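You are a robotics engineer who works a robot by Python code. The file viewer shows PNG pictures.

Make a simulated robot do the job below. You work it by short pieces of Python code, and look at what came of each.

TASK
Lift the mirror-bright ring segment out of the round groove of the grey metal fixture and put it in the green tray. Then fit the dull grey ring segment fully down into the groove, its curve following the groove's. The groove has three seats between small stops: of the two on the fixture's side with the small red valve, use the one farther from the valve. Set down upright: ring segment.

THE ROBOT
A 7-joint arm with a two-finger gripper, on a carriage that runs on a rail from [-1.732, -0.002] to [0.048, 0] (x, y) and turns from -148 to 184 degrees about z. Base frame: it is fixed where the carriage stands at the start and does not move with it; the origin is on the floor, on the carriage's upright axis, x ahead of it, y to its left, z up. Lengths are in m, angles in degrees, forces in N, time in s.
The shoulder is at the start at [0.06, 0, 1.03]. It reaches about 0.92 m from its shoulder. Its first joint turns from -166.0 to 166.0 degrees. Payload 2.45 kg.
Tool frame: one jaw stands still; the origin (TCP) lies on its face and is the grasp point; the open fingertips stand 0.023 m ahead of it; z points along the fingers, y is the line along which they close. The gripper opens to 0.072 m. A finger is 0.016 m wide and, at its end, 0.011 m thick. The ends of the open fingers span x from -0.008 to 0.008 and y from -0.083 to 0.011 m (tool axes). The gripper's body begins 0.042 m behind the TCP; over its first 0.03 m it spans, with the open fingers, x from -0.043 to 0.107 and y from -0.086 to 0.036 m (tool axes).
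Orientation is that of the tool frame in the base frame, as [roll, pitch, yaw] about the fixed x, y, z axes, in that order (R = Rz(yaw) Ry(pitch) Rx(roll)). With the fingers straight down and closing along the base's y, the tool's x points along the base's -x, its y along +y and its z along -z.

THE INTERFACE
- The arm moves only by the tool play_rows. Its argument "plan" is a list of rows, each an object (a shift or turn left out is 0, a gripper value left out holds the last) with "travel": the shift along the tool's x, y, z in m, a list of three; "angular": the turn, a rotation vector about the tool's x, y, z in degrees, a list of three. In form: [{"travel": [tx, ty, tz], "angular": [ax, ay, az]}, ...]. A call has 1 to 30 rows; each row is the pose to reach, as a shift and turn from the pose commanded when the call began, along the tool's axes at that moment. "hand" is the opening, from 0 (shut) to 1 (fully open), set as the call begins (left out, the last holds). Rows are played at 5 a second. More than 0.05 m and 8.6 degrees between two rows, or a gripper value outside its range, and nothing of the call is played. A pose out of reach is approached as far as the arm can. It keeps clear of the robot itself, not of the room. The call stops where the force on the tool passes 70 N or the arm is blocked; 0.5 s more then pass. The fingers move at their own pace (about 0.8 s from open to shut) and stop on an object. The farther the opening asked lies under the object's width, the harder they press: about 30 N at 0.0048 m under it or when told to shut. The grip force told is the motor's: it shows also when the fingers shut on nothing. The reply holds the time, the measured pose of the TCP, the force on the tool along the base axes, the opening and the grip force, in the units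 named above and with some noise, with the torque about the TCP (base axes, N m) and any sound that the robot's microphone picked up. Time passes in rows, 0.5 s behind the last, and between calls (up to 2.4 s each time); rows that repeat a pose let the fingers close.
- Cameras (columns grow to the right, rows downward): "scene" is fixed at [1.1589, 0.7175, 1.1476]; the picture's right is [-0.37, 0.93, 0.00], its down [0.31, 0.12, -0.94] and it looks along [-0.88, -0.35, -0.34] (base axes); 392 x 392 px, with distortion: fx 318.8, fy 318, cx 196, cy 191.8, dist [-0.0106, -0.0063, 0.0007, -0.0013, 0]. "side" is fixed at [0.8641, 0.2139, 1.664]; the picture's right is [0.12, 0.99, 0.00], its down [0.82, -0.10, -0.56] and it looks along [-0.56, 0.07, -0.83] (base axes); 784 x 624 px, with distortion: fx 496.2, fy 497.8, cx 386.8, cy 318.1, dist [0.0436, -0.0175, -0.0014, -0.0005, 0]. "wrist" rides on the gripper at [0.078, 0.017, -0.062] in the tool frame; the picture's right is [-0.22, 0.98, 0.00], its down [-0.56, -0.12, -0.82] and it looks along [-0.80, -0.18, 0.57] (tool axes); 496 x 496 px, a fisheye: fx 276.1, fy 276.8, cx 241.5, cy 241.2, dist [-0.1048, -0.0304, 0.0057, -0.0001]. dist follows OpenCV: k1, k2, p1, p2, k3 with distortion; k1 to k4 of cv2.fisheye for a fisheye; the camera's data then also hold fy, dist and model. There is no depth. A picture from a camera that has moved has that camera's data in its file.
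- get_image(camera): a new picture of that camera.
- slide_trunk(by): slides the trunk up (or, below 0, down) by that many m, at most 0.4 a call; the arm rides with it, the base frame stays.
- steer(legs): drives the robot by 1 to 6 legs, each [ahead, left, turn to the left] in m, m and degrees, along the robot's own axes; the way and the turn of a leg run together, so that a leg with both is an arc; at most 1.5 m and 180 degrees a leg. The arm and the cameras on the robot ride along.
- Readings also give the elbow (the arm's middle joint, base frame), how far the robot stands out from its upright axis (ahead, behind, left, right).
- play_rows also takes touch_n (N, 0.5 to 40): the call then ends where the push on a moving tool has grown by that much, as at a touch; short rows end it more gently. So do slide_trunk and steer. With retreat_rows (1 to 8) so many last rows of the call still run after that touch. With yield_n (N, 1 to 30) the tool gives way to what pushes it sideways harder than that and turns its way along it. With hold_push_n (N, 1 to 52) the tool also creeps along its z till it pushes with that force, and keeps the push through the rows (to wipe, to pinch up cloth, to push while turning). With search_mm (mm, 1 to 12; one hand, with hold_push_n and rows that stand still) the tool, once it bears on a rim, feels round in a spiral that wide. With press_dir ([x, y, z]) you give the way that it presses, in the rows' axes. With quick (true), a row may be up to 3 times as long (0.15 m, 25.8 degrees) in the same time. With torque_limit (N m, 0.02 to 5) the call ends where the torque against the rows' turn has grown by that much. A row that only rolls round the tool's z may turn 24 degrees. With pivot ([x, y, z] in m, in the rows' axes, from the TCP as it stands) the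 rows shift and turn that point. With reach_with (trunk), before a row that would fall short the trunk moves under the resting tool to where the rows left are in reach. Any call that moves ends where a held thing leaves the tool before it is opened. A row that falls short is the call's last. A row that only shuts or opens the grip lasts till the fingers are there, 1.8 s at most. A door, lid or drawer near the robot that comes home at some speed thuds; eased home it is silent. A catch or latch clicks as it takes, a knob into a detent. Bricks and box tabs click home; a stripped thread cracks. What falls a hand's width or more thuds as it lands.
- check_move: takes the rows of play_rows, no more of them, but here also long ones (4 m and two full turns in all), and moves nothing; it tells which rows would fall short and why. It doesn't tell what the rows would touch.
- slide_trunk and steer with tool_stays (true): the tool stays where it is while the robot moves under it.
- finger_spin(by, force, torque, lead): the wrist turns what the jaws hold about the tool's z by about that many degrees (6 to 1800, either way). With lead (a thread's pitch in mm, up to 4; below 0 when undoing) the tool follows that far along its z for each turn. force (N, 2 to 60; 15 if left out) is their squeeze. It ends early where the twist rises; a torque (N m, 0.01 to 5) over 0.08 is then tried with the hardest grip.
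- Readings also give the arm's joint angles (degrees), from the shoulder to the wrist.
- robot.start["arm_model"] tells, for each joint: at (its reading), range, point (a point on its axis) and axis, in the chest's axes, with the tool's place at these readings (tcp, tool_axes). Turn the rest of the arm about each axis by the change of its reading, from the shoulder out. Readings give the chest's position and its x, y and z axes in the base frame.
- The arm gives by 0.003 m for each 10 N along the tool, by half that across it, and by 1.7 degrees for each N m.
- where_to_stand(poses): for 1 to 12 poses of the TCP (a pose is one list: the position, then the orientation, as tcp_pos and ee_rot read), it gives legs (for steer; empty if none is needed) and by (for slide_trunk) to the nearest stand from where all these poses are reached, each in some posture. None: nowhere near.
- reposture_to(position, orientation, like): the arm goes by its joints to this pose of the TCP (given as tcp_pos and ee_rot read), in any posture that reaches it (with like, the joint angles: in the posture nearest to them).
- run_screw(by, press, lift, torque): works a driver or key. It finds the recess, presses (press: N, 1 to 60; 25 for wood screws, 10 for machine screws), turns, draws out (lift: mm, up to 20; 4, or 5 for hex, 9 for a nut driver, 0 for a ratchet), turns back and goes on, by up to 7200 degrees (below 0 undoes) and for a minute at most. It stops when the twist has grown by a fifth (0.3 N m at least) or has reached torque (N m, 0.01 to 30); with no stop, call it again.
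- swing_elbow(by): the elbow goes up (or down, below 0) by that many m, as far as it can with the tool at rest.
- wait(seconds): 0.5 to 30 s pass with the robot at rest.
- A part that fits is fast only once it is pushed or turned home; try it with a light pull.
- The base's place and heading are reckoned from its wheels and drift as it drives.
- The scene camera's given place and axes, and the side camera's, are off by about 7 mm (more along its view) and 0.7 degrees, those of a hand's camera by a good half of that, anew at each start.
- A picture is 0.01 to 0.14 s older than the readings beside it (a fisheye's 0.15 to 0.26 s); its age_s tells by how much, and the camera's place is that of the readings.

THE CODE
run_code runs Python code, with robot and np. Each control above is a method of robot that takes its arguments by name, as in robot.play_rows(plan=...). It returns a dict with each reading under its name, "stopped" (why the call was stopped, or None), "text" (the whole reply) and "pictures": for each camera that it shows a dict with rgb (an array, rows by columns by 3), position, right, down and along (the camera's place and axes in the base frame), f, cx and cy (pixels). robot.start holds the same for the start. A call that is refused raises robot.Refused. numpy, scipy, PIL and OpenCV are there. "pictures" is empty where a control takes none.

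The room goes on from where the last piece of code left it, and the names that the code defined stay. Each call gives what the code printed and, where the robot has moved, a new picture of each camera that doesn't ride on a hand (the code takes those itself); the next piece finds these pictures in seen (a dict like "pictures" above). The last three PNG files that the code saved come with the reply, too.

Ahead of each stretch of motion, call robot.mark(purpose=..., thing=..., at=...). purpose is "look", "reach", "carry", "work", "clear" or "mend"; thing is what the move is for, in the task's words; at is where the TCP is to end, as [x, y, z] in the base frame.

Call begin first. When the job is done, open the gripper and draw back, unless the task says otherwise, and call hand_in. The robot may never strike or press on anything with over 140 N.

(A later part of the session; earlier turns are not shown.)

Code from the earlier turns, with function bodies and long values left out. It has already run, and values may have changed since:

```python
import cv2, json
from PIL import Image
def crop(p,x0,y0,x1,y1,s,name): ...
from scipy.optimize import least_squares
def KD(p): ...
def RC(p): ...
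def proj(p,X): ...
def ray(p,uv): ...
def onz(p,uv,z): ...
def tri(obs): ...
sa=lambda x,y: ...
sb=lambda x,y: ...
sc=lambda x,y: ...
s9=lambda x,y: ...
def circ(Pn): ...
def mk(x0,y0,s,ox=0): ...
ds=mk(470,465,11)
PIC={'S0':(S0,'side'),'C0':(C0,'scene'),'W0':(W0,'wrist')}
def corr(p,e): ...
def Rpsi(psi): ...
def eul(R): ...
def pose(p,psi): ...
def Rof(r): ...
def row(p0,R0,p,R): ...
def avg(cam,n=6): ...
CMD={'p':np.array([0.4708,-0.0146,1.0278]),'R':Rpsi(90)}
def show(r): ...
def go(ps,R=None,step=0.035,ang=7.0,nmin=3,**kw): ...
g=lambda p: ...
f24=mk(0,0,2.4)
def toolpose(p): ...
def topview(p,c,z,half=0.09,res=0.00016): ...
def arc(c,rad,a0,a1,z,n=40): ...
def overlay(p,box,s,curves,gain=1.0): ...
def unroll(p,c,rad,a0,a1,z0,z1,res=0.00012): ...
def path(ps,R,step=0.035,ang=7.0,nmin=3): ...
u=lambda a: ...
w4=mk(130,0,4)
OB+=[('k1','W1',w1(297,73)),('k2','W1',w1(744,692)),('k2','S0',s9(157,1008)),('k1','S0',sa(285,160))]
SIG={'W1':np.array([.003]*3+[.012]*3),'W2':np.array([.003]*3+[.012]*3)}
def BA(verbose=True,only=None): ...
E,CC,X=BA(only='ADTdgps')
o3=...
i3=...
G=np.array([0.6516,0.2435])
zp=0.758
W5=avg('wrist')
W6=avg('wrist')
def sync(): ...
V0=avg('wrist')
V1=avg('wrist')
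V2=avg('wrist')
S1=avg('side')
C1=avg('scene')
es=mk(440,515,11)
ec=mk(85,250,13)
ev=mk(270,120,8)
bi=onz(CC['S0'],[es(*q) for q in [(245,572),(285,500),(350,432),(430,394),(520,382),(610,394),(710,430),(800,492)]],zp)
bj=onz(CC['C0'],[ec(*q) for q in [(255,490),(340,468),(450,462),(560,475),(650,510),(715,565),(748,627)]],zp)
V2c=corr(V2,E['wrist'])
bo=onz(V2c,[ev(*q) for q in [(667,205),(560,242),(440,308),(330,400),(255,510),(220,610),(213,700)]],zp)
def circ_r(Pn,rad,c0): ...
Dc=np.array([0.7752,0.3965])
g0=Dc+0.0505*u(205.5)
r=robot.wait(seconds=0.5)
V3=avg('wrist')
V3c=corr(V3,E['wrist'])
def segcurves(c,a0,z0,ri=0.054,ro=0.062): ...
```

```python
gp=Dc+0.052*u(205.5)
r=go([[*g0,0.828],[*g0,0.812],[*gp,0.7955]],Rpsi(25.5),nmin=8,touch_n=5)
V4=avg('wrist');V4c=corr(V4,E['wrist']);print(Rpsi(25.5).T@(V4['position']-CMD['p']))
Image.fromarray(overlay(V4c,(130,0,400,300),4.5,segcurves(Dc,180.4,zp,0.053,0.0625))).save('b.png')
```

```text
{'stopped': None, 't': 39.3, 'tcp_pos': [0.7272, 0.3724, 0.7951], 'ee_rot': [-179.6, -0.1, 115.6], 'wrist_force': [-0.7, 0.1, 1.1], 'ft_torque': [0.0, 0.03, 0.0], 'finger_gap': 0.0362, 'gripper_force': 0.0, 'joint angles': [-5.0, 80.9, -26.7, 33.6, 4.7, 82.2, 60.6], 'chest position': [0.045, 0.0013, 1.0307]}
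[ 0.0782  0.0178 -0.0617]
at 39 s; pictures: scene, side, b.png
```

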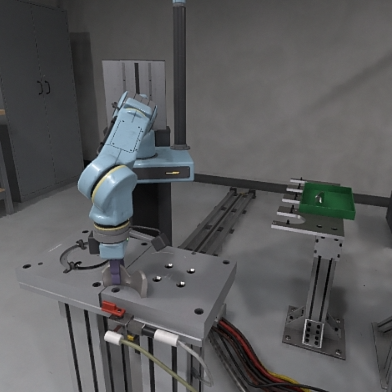

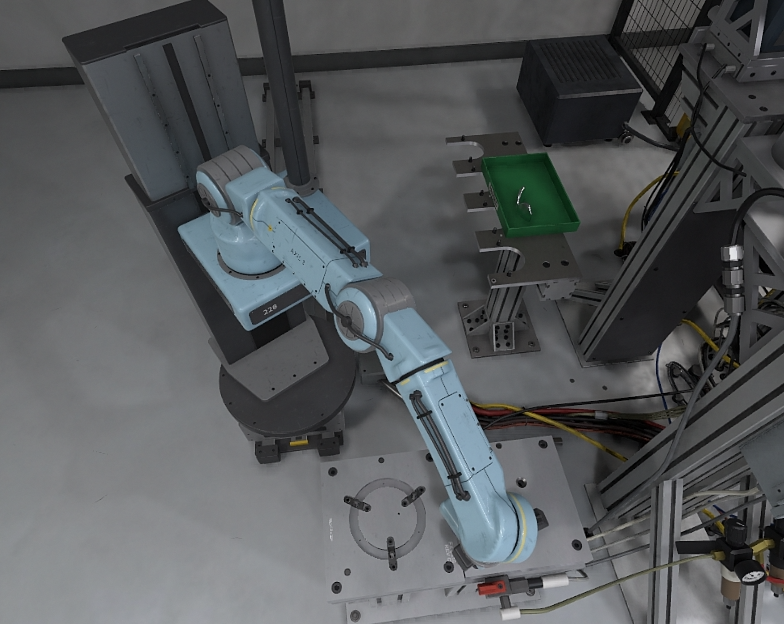

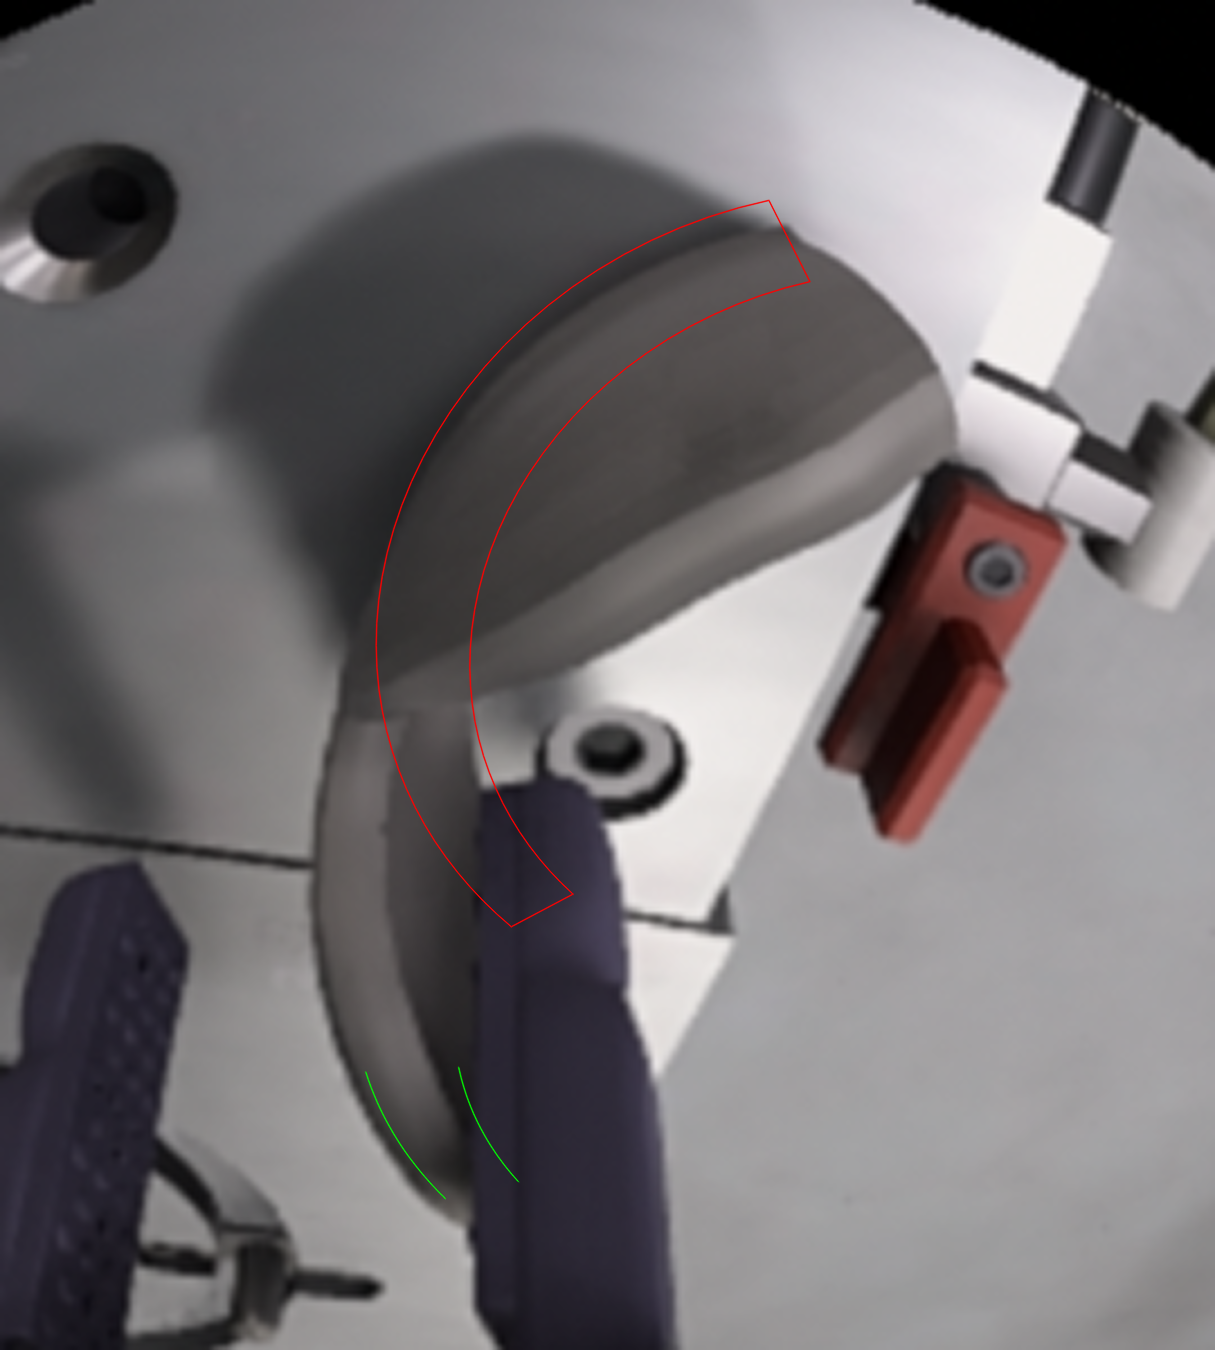

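```python
r=robot.play_rows(plan=[{'travel':[0,0,0]}]*4,hand=0.0);print(r['text'])
V5=avg('wrist');V5c=corr(V5,E['wrist']);print(Rpsi(25.5).T@(V5['position']-CMD['p']))
Image.fromarray(overlay(V5c,(130,0,400,300),4.5,segcurves(Dc,180.4,zp,0.053,0.0625))).save('b.png')
C2=avg('scene');Image.fromarray(overlay(corr(C2,E['scene']),(85,235,165,315),12,segcurves(Dc,180.4,zp,0.053,0.0625))).save('a.png')
```

```text
t: 40.6
tcp_pos: [0.7273, 0.3722, 0.7955]
ee_rot: [-179.7, 0.0, 115.5]
wrist_force: [-1.8, -2.2, 1.8]
mean force: [-0.08, -0.67, 0.81]
ft_torque: [0.05, -0.07, -0.02]
finger_gap: 0.0123
gripper_force: 30.0
joint angles: [-5.0, 80.8, -26.7, 33.9, 4.8, 81.9, 60.7]
elbow: [0.4362, 0.2515, 1.0601]
joints allow a turn about the tool's z of: [120.0, -250.0]
trunk travel left (down, up): [-0.513, 0.077]
robot x, y, heading: [0.0466, 0.0023, 29.9]
stands out: [0.841, 1.78, 1.102, 0.22]
chest position: [0.045, 0.0013, 1.0307]
chest axes: [[0.8644, 0.5028, 0.0001], [-0.5028, 0.8644, 0.0], [-0.0001, -0.0001, 1.0]]
[ 0.078   0.0179 -0.0621]
at 41 s; pictures: scene, side, b.png, a.png
```

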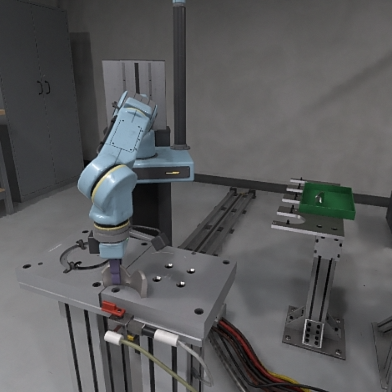

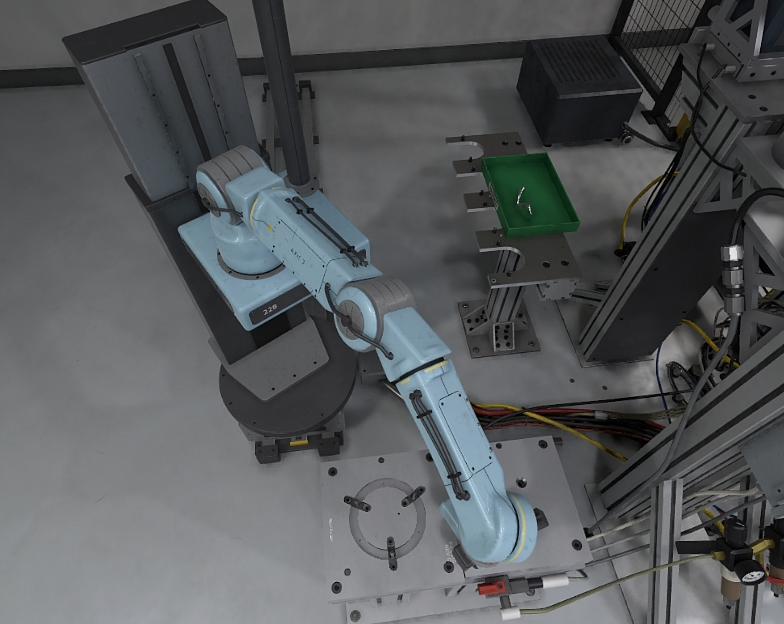

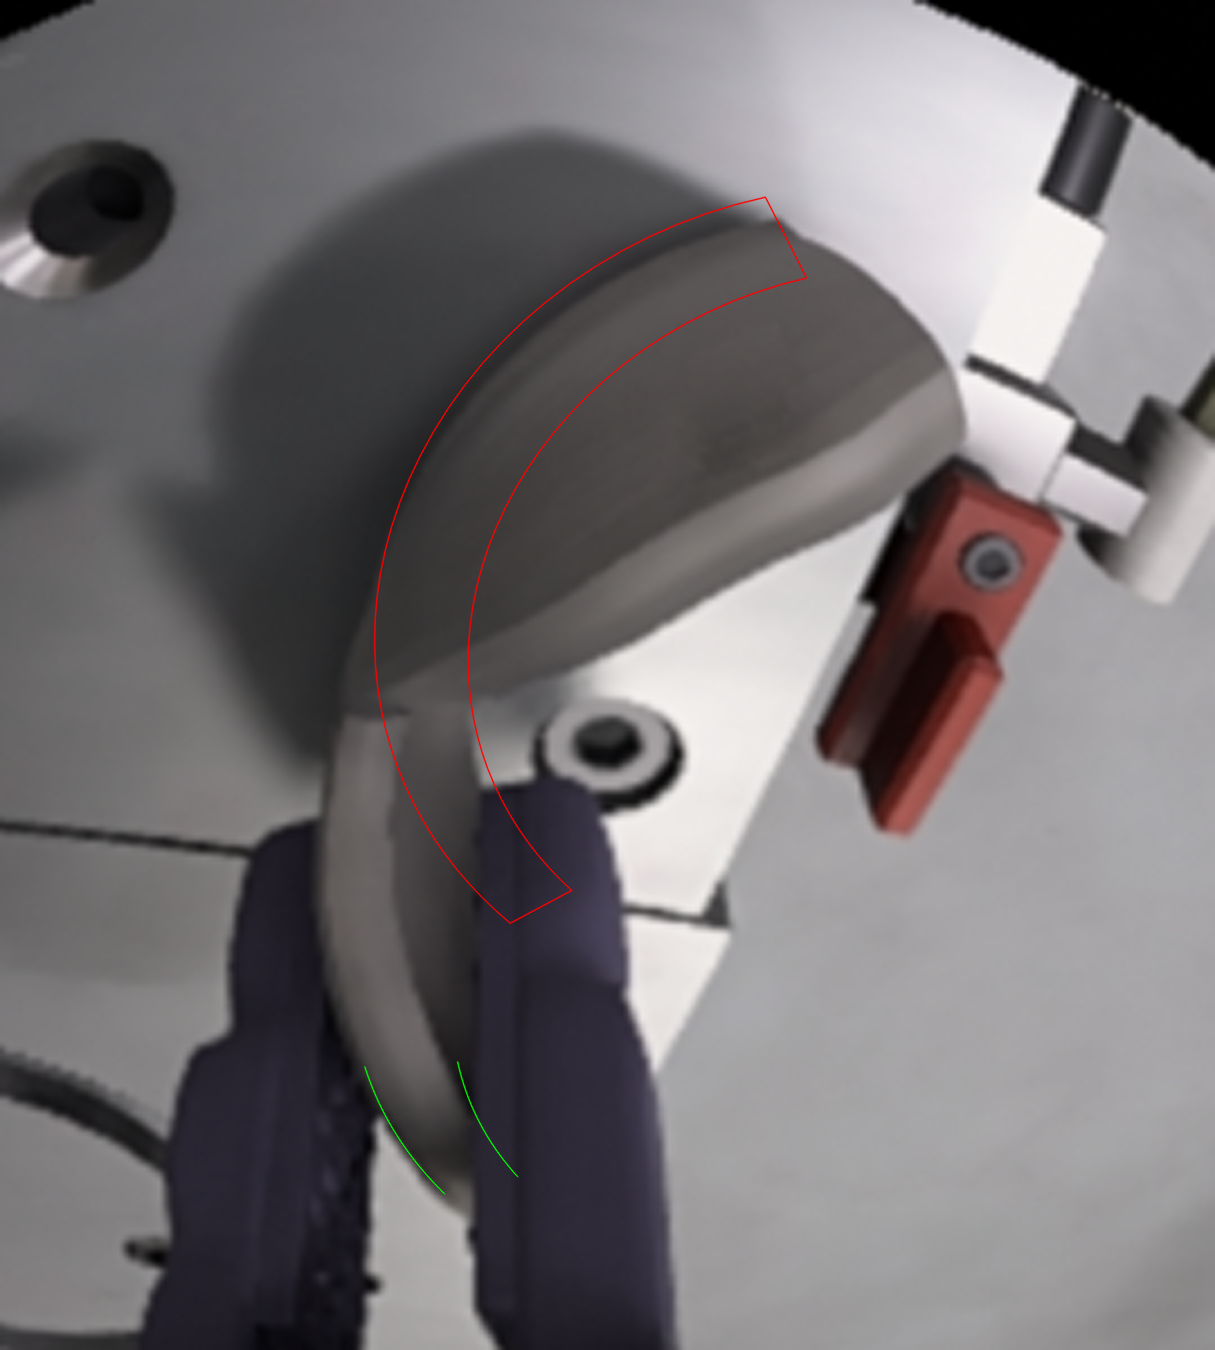

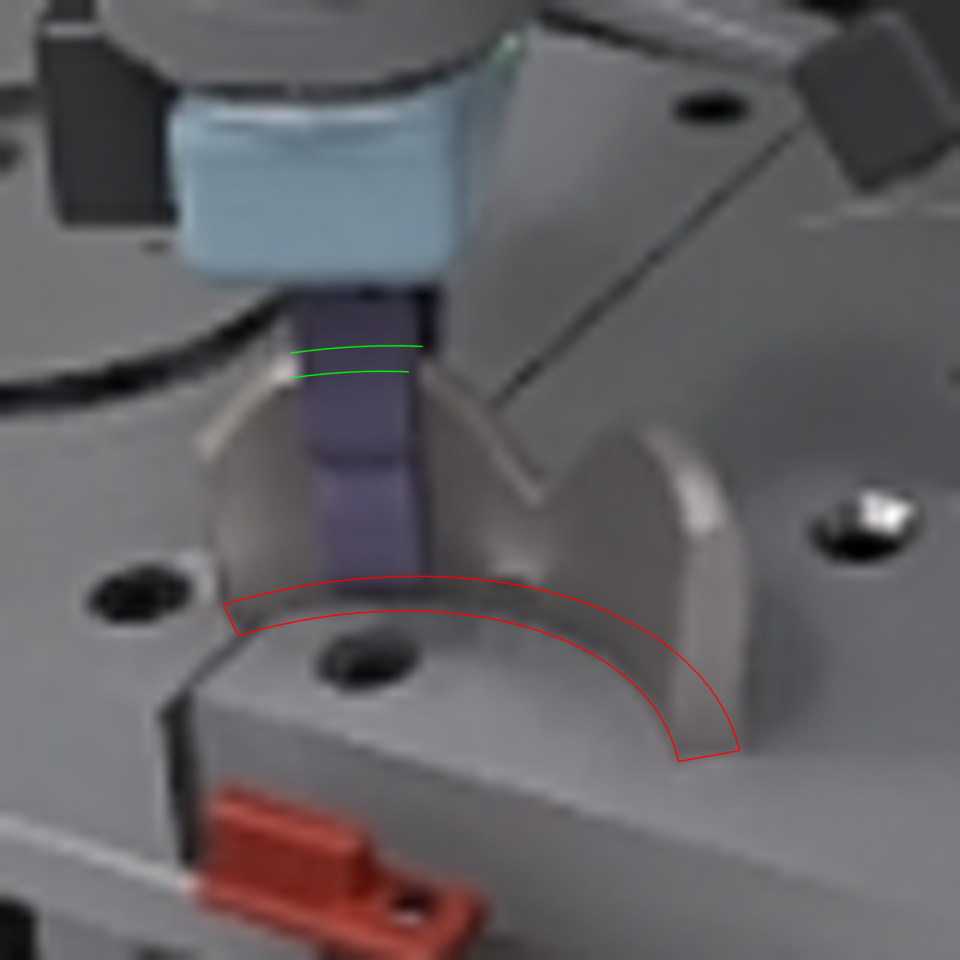

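```python
tp=G+0.0528*u(325.1)
robot.mark(purpose='carry',thing='dull grey ring segment',at=[float(tp[0]),float(tp[1]),0.788])
pts=[[*gp,0.812],[gp[0]-0.004,gp[1]-0.01,0.838],[0.708,0.30,0.86],[tp[0]+0.001,tp[1]+0.012,0.845],[*tp,0.824]]
pl=path(pts,Rpsi(145.1));print(len(pl),robot.check_move(plan=pl)['text'])
print(np.array([CMD['p']+CMD['R']@q['travel'] for q in pl])[[0,1,2,3,4,5,8,12,16,19,21,23]])
r=go(pts,Rpsi(145.1))
r=robot.wait(seconds=0.5);print(r['text'])
V6=avg('wrist');print(Rpsi(145.1).T@(V6['position']-CMD['p']))
C3=avg('scene');S3=avg('side')
crop(V6,130,0,470,300,4,'a.png');crop(C3,35,205,135,285,11,'b.png');crop(V6,0,0,496,496,2.4,'c.png')
```

```text
24 every row is in reach
[[0.7283 0.3742 0.7964]
 [0.7284 0.3743 0.7992]
 [0.7284 0.3744 0.8037]
 [0.7283 0.3743 0.8099]
 [0.7278 0.3732 0.8178]
 [0.7266 0.3704 0.8268]
 [0.7194 0.3484 0.8506]
 [0.7063 0.2915 0.8606]
 [0.6975 0.2385 0.8548]
 [0.6954 0.2199 0.8373]
 [0.695  0.2149 0.8275]
 [0.6949 0.2133 0.824 ]]
{'stopped': None, 't': 45.7, 'tcp_pos': [0.6957, 0.2116, 0.8238], 'ee_rot': [180.0, -0.1, -124.7], 'wrist_force': [0.0, -0.9, -3.2], 'ft_torque': [0.01, -0.04, 0.01], 'finger_gap': 0.0123, 'gripper_force': 29.9, 'joint angles': [14.5, 59.0, 2.1, 75.7, -16.4, 52.8, -50.7], 'chest position': [0.0452, 0.0014, 1.0307]}
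t: 46.2
tcp_pos: [0.6957, 0.212, 0.824]
ee_rot: [180.0, -0.1, -124.8]
wrist_force: [0.0, 0.0, -2.8]
mean force: [-0.24, -0.36, -3.1]
ft_torque: [0.07, -0.1, -0.01]
finger_gap: 0.0123
gripper_force: 30.1
joint angles: [14.5, 59.0, 2.1, 75.7, -16.4, 52.9, -50.7]
elbow: [0.4493, 0.1311, 1.2041]
trunk travel left (down, up): [-0.513, 0.077]
robot x, y, heading: [0.0466, 0.0023, 29.9]
stands out: [0.728, 1.78, 1.102, 0.224]
chest position: [0.0452, 0.0014, 1.0307]
chest axes: [[0.8644, 0.5028, -0.0002], [-0.5028, 0.8644, 0.0], [0.0002, 0.0001, 1.0]]
[ 0.0775  0.0179 -0.0632]
at 46 s; pictures: scene, side, a.png, b.png, c.png
```

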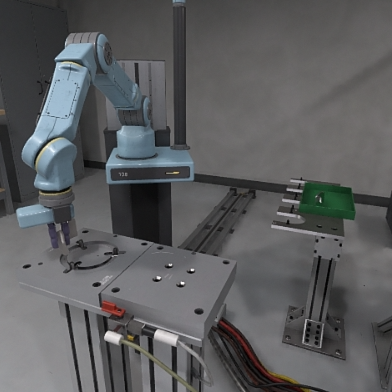

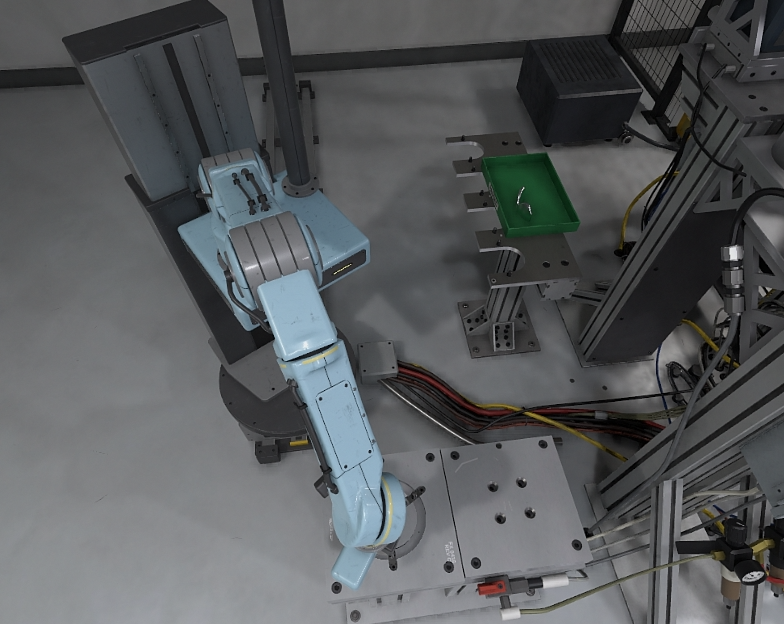

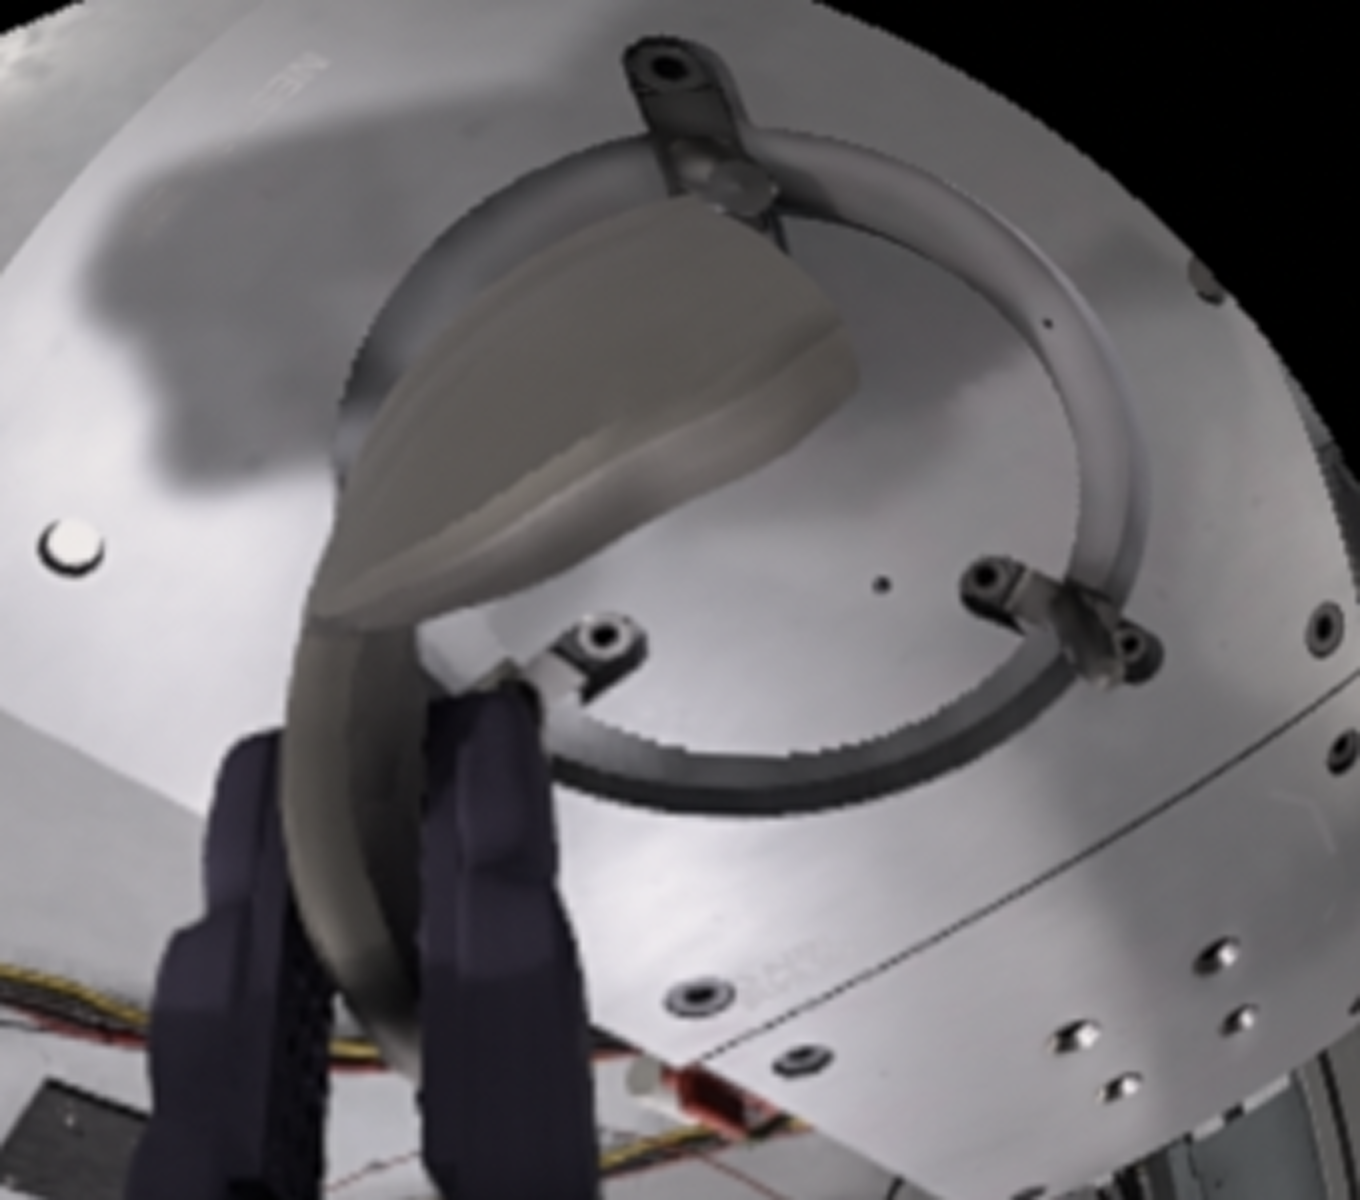

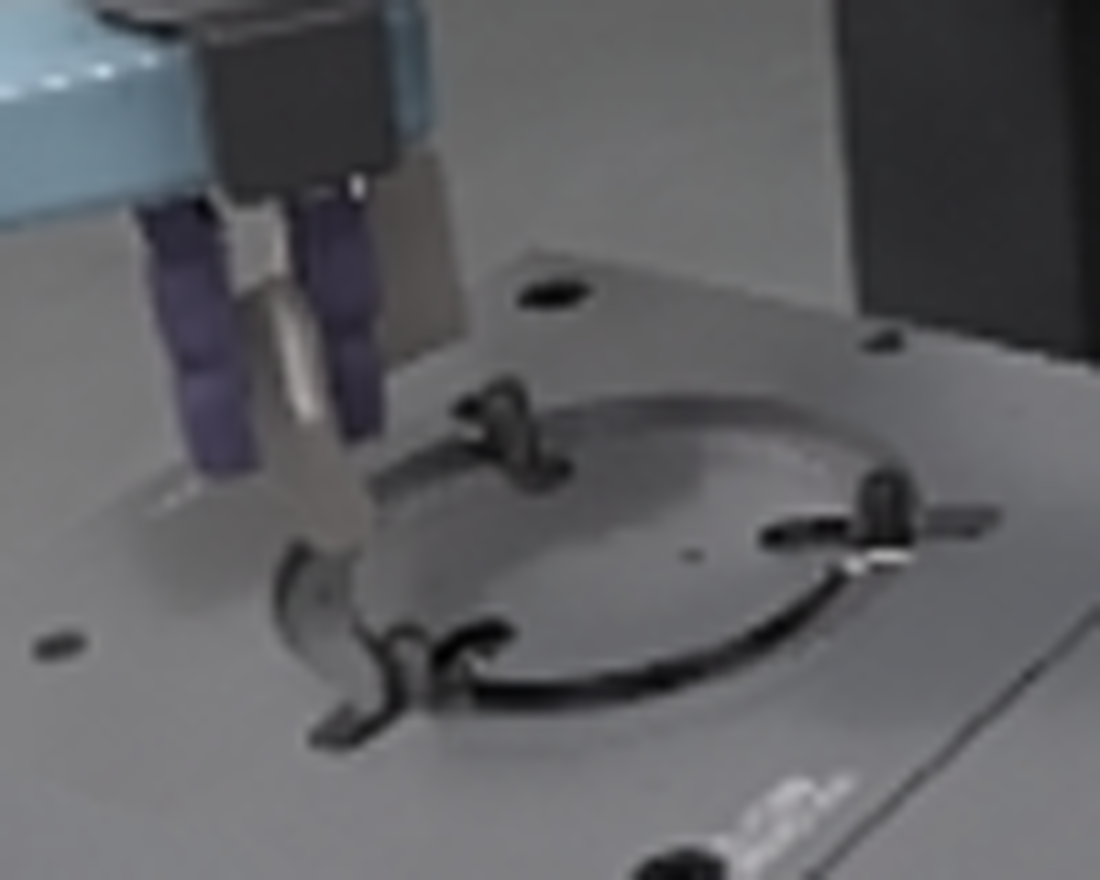

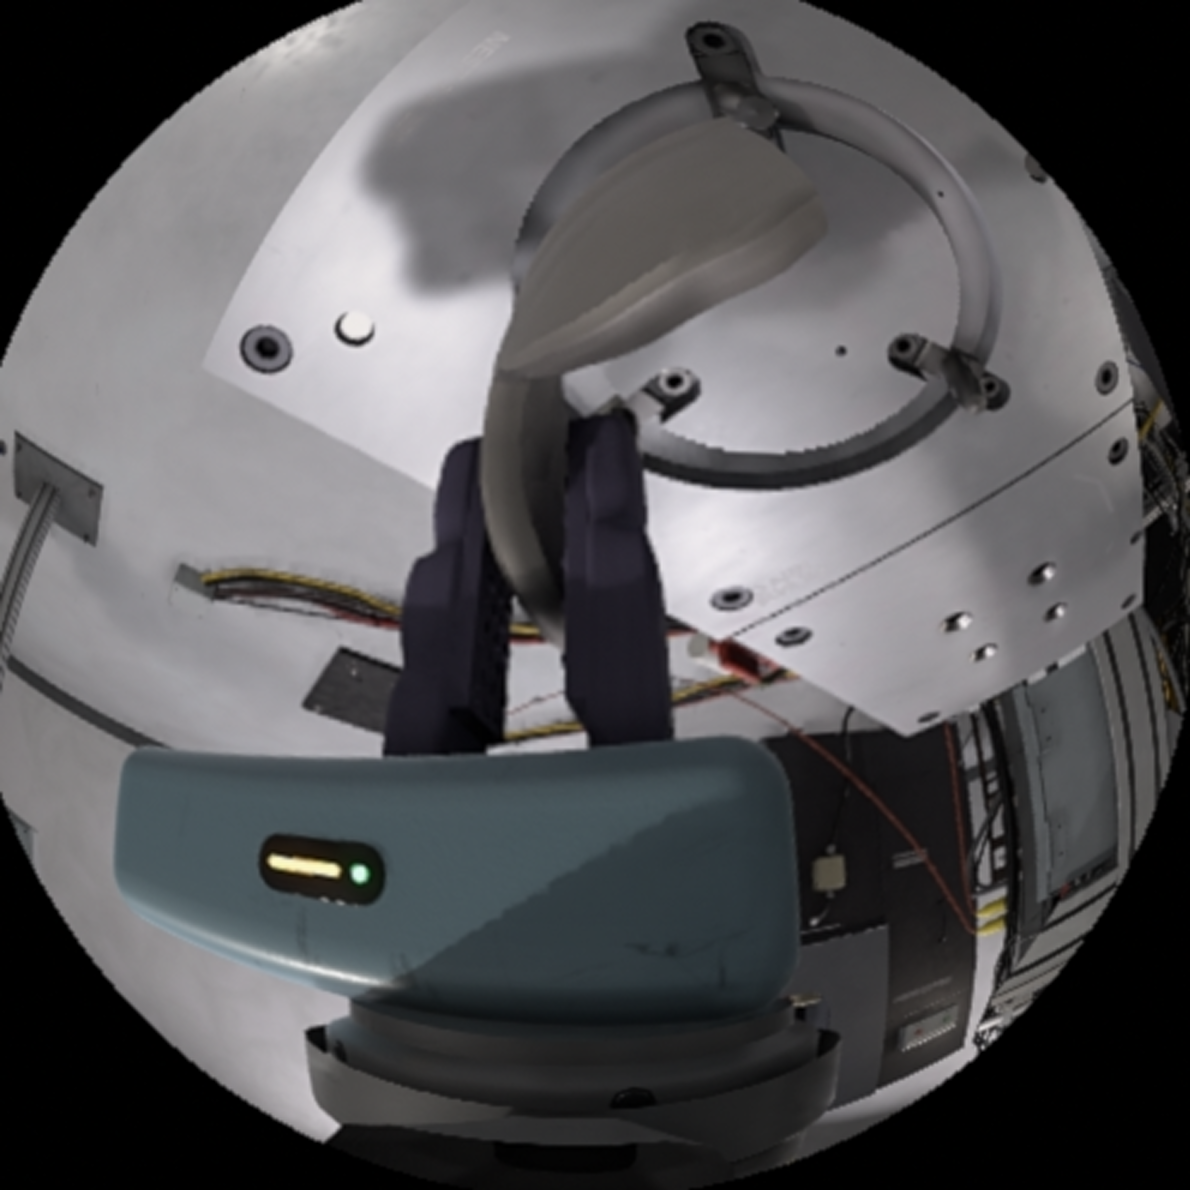

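```python
for k,p_ in dict(W5=W5,W6=W6,V0=V0,V2=V2,V3=V3,V5=V5,V6=V6).items(): PIC[k]=(p_,'wrist')
SIG['V0']=np.array([.001]*3+[.003]*3)
for k,q in {'A1':(112,984),'A4':(1016,1090),'dot':(918,528),'s240i':(638,796),'s120o':(743,87),'s0i':(1074,717),'s0o':(1216,777),'g2':(1166,424),'p0':(1194,827),'p120':(845,262),'k2':(1000,1038)}.items(): OB.append((k,'W5',w4(*q)))
for k,q in {'A1':(184,691),'A4':(941,836),'s240o':(447,628),'s120o':(626,51),'s0i':(917,463),'s0o':(1058,527),'g1':(783,626),'g2':(957,248),'g3':(412,316),'p0':(1027,541),'p120':(682,140),'p240':(517,626),'k1':(167,302),'k2':(914,772)}.items(): OB.append((k,'W6',w4(*q)))
for k,q in {'A3':(700,997),'B4':(802,1059),'A2':(1324,629),'dot':(882,584),'s240o':(666,68),'s0i':(603,635),'s120i':(985,576),'s120o':(1128,645),'g3':(1048,323),'p240':(742,188),'k2':(72,545)}.items(): OB.append((k,'V6',w4(*q)))
for k,q in {'A4':(266,349),'B1':(1118,450)}.items(): OB.append((k,'V6',f24(*q)))
for k,q in {'B2':(738,275),'B3':(977,492),'B1':(485,537),'A2':(440,582),'B4':(750,647),'A3':(699,676),'h1':(750,458),'h2':(669,524)}.items(): OB.append((k,'V0',f24(*q)))
v6=mk(170,0,6);v45=mk(130,0,4.5)
for k,q in {'B3':(950,99),'B1':(265,419),'A2':(275,504),'dot':(483,625)}.items(): OB.append((k,'V2',f24(*q)))
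for k,q in {'h1':(198,318),'h2':(128,729),'h3':(608,809),'h4':(726,410)}.items(): OB.append((k,'V2',v6(*q)))
for k,q in {'B1':(87,282),'A2':(98,377),'dot':(309,519),'A1':(196,628),'A4':(515,680),'h3':(413,83),'h2':(229,108),'k2':(481,660),'k1':(135,526)}.items(): OB.append((k,'V3',f24(*q)))
OB+=[('B4','V3',v6(527,732)),('vs','V3',v6(923,542)),('B4','V5',v45(608,755)),('vs','V5',v45(990,562)),('vs','S0',es(661,782))]
for k,q in {'h2':(252,238),'h3':(337,582),'h4':(661,527)}.items(): OB.append((k,'S0',ds(*q)))
E,CC,X=BA(only='ABdgpsh')
o6=[w4(*q) for q in [(340,410),(380,310),(460,218),(550,163),(640,133),(790,130),(900,160),(1010,228),(1100,335),(1148,470),(1040,712),(920,780),(780,815),(660,810),(570,787)]]
i6=[w4(*q) for q in [(800,217),(900,243),(990,295),(1055,380),(1080,480),(1000,665),(900,725),(780,757),(680,752),(590,725)]]
zp=X['dot'][2]
for z in [zp,zp-0.001]: print(z,circ(onz(CC['V6'],o6,z)),circ(onz(CC['V6'],i6,z)),circ(onz(CC['W3'],o3,z)),circ(onz(CC['W3'],i3,z)))
a=cv2.resize(W6['rgb'][30:280,190:360],None,fx=4.5,fy=4.5,interpolation=cv2.INTER_CUBIC);b=cv2.resize(V6['rgb'][30:280,190:360],None,fx=4.5,fy=4.5,interpolation=cv2.INTER_CUBIC)
Image.fromarray(np.hstack([a,b])).save('a.png')
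Image.fromarray(overlay(CC['V5'],(190,30,360,200),7,segcurves(Dc,180.4,zp,0.053,0.0625),1.5)).save('b.png')
Image.fromarray(overlay(CC['V3'],(190,20,320,200),7,segcurves(Dc,180.4,zp,0.053,0.0625),1.3)).save('c.png')
```

```text
side [ 0.5958 -1.7858 12.5683] [-0.2175 -0.2027  0.1041]
scene [ 0.0415  0.2138 -3.4213] [0.0797 0.4484 0.5897]
wrist [ 1.5263  0.1177 -8.9096] [ 0.229   0.0849 -0.1317]
S0 rms 0.19 worst p0 [-0.2043 -1.2854] 
C0 rms 0.2 worst p0 [-0.6834  0.0664] 
W0 rms 0.15 worst B3 [-0.2031 -0.3095] (array([-0.0954, -0.0081,  0.1772]), array([0.022 , 0.0275, 0.035 ]))
W1 rms 0.18 worst s0i [-0.385   0.0296] (array([-0.4142, -0.0957, -0.6898]), array([ 0.1199, -0.1317,  0.266 ]))
W2 rms 0.19 worst p240 [-0.5882  0.3674] (array([-3.8031,  5.8099,  0.4356]), array([ 0.2542, -1.1616,  1.3129]))
W2s rms 0.22 worst s120o [0.8082 0.3078] (array([-0.1423, -0.0484,  0.0488]), array([-0.0015,  0.0288, -0.0076]))
W3 rms 0.15 worst p120 [0.177  0.3569] (array([ 0.8072,  0.4805, -0.0846]), array([ 0.0037, -0.0518,  0.0112]))
W5 rms 0.26 worst s120o [ 0.0894 -0.5903] (array([-0.1799, -0.1677, -0.5327]), array([ 0.    ,  0.0427, -0.0021]))
W6 rms 0.23 worst A1 [-0.5273 -0.094 ] (array([-0.1196,  0.236 , -0.5443]), array([ 0.0154, -0.0382, -0.0157]))
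V0 rms 0.11 worst B4 [-0.0138 -0.299 ] (array([0.7302, 0.4202, 0.3106]), array([-0.0151, -0.0772,  0.0815]))
V2 rms 0.13 worst A2 [0.3294 0.0545] (array([-0.1197,  0.4884,  0.1701]), array([ 0.0224, -0.0014, -0.0057]))
V3 rms 0.19 worst h3 [-0.0322 -0.3651] (array([ 0.0706, -0.1374,  0.1984]), array([-0.004 ,  0.0231, -0.0539]))
V5 rms 0.12 worst vs [ 0.0763 -0.151 ] (array([-0.3364, -0.8392, -0.2935]), array([-0.0314,  0.0098,  0.0101]))
V6 rms 0.25 worst p240 [-0.7024  0.6714] (array([-0.5675, -0.8648,  0.1609]), array([-0.03  ,  0.0302, -0.0093]))
A1 [0.5637 0.1568 0.7599] [0.4 0.5 0.7]
A2 [0.5597 0.3355 0.7598] [0.4 0.5 0.6]
A3 [0.7401 0.3341 0.7601] [0.5 0.5 0.7]
A4 [0.7468 0.1523 0.7598] [0.4 0.5 0.7]
B1 [0.5614 0.3808 0.7599] [0.5 0.5 0.6]
B2 [0.56   0.5476 0.7597] [0.7 0.7 0.8]
B3 [0.7327 0.5509 0.7596] [0.7 0.6 0.8]
B4 [0.7397 0.3793 0.7598] [0.4 0.5 0.7]
dot [0.6492 0.2648 0.7593] [0.3 0.4 0.6]
g1 [0.6815 0.1949 0.7525] [0.4 0.5 0.8]
g2 [0.6812 0.2952 0.7522] [0.4 0.4 0.8]
g3 [0.5944 0.2446 0.7526] [0.4 0.4 0.8]
h1 [0.6237 0.4879 0.7594] [0.5 0.6 0.9]
h2 [0.6242 0.4361 0.7598] [0.5 0.5 0.8]
h3 [0.6773 0.4359 0.7601] [0.4 0.5 0.9]
h4 [0.6749 0.4886 0.7601] [0.6 0.6 1.3]
p0 [0.7113 0.2446 0.7706] [0.5 0.4 0.7]
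p120 [0.6234 0.2952 0.7712] [0.4 0.4 0.9]
p240 [0.6238 0.1947 0.7719] [0.4 0.4 0.7]
s0i [0.6903 0.245  0.756 ] [0.4 0.4 0.6]
s0o [0.7286 0.2453 0.7558] [0.5 0.4 0.8]
s120i [0.6332 0.2777 0.7562] [0.3 0.4 0.7]
s120o [0.6141 0.3105 0.7562] [0.3 0.4 0.7]
s240i [0.6333 0.2121 0.7566] [0.4 0.5 0.8]
s240o [0.6148 0.1788 0.7554] [0.4 0.4 0.8]
0.7592900491357751 (array([0.6527, 0.2452]), np.float64(0.0658420243163938)) (array([0.6528, 0.2444]), np.float64(0.051260810741642814)) (array([0.6527, 0.2444]), np.float64(0.0656119945698605)) (array([0.6518, 0.2445]), np.float64(0.050675252891747326))
0.7582900491357751 (array([0.6529, 0.2459]), np.float64(0.06633967275517597)) (array([0.653, 0.245]), np.float64(0.05164825117501978)) (array([0.6531, 0.2439]), np.float64(0.06607839279391575)) (array([0.6523, 0.244 ]), np.float64(0.05103547434373749))
at 46 s; pictures: a.png, b.png, c.png
```

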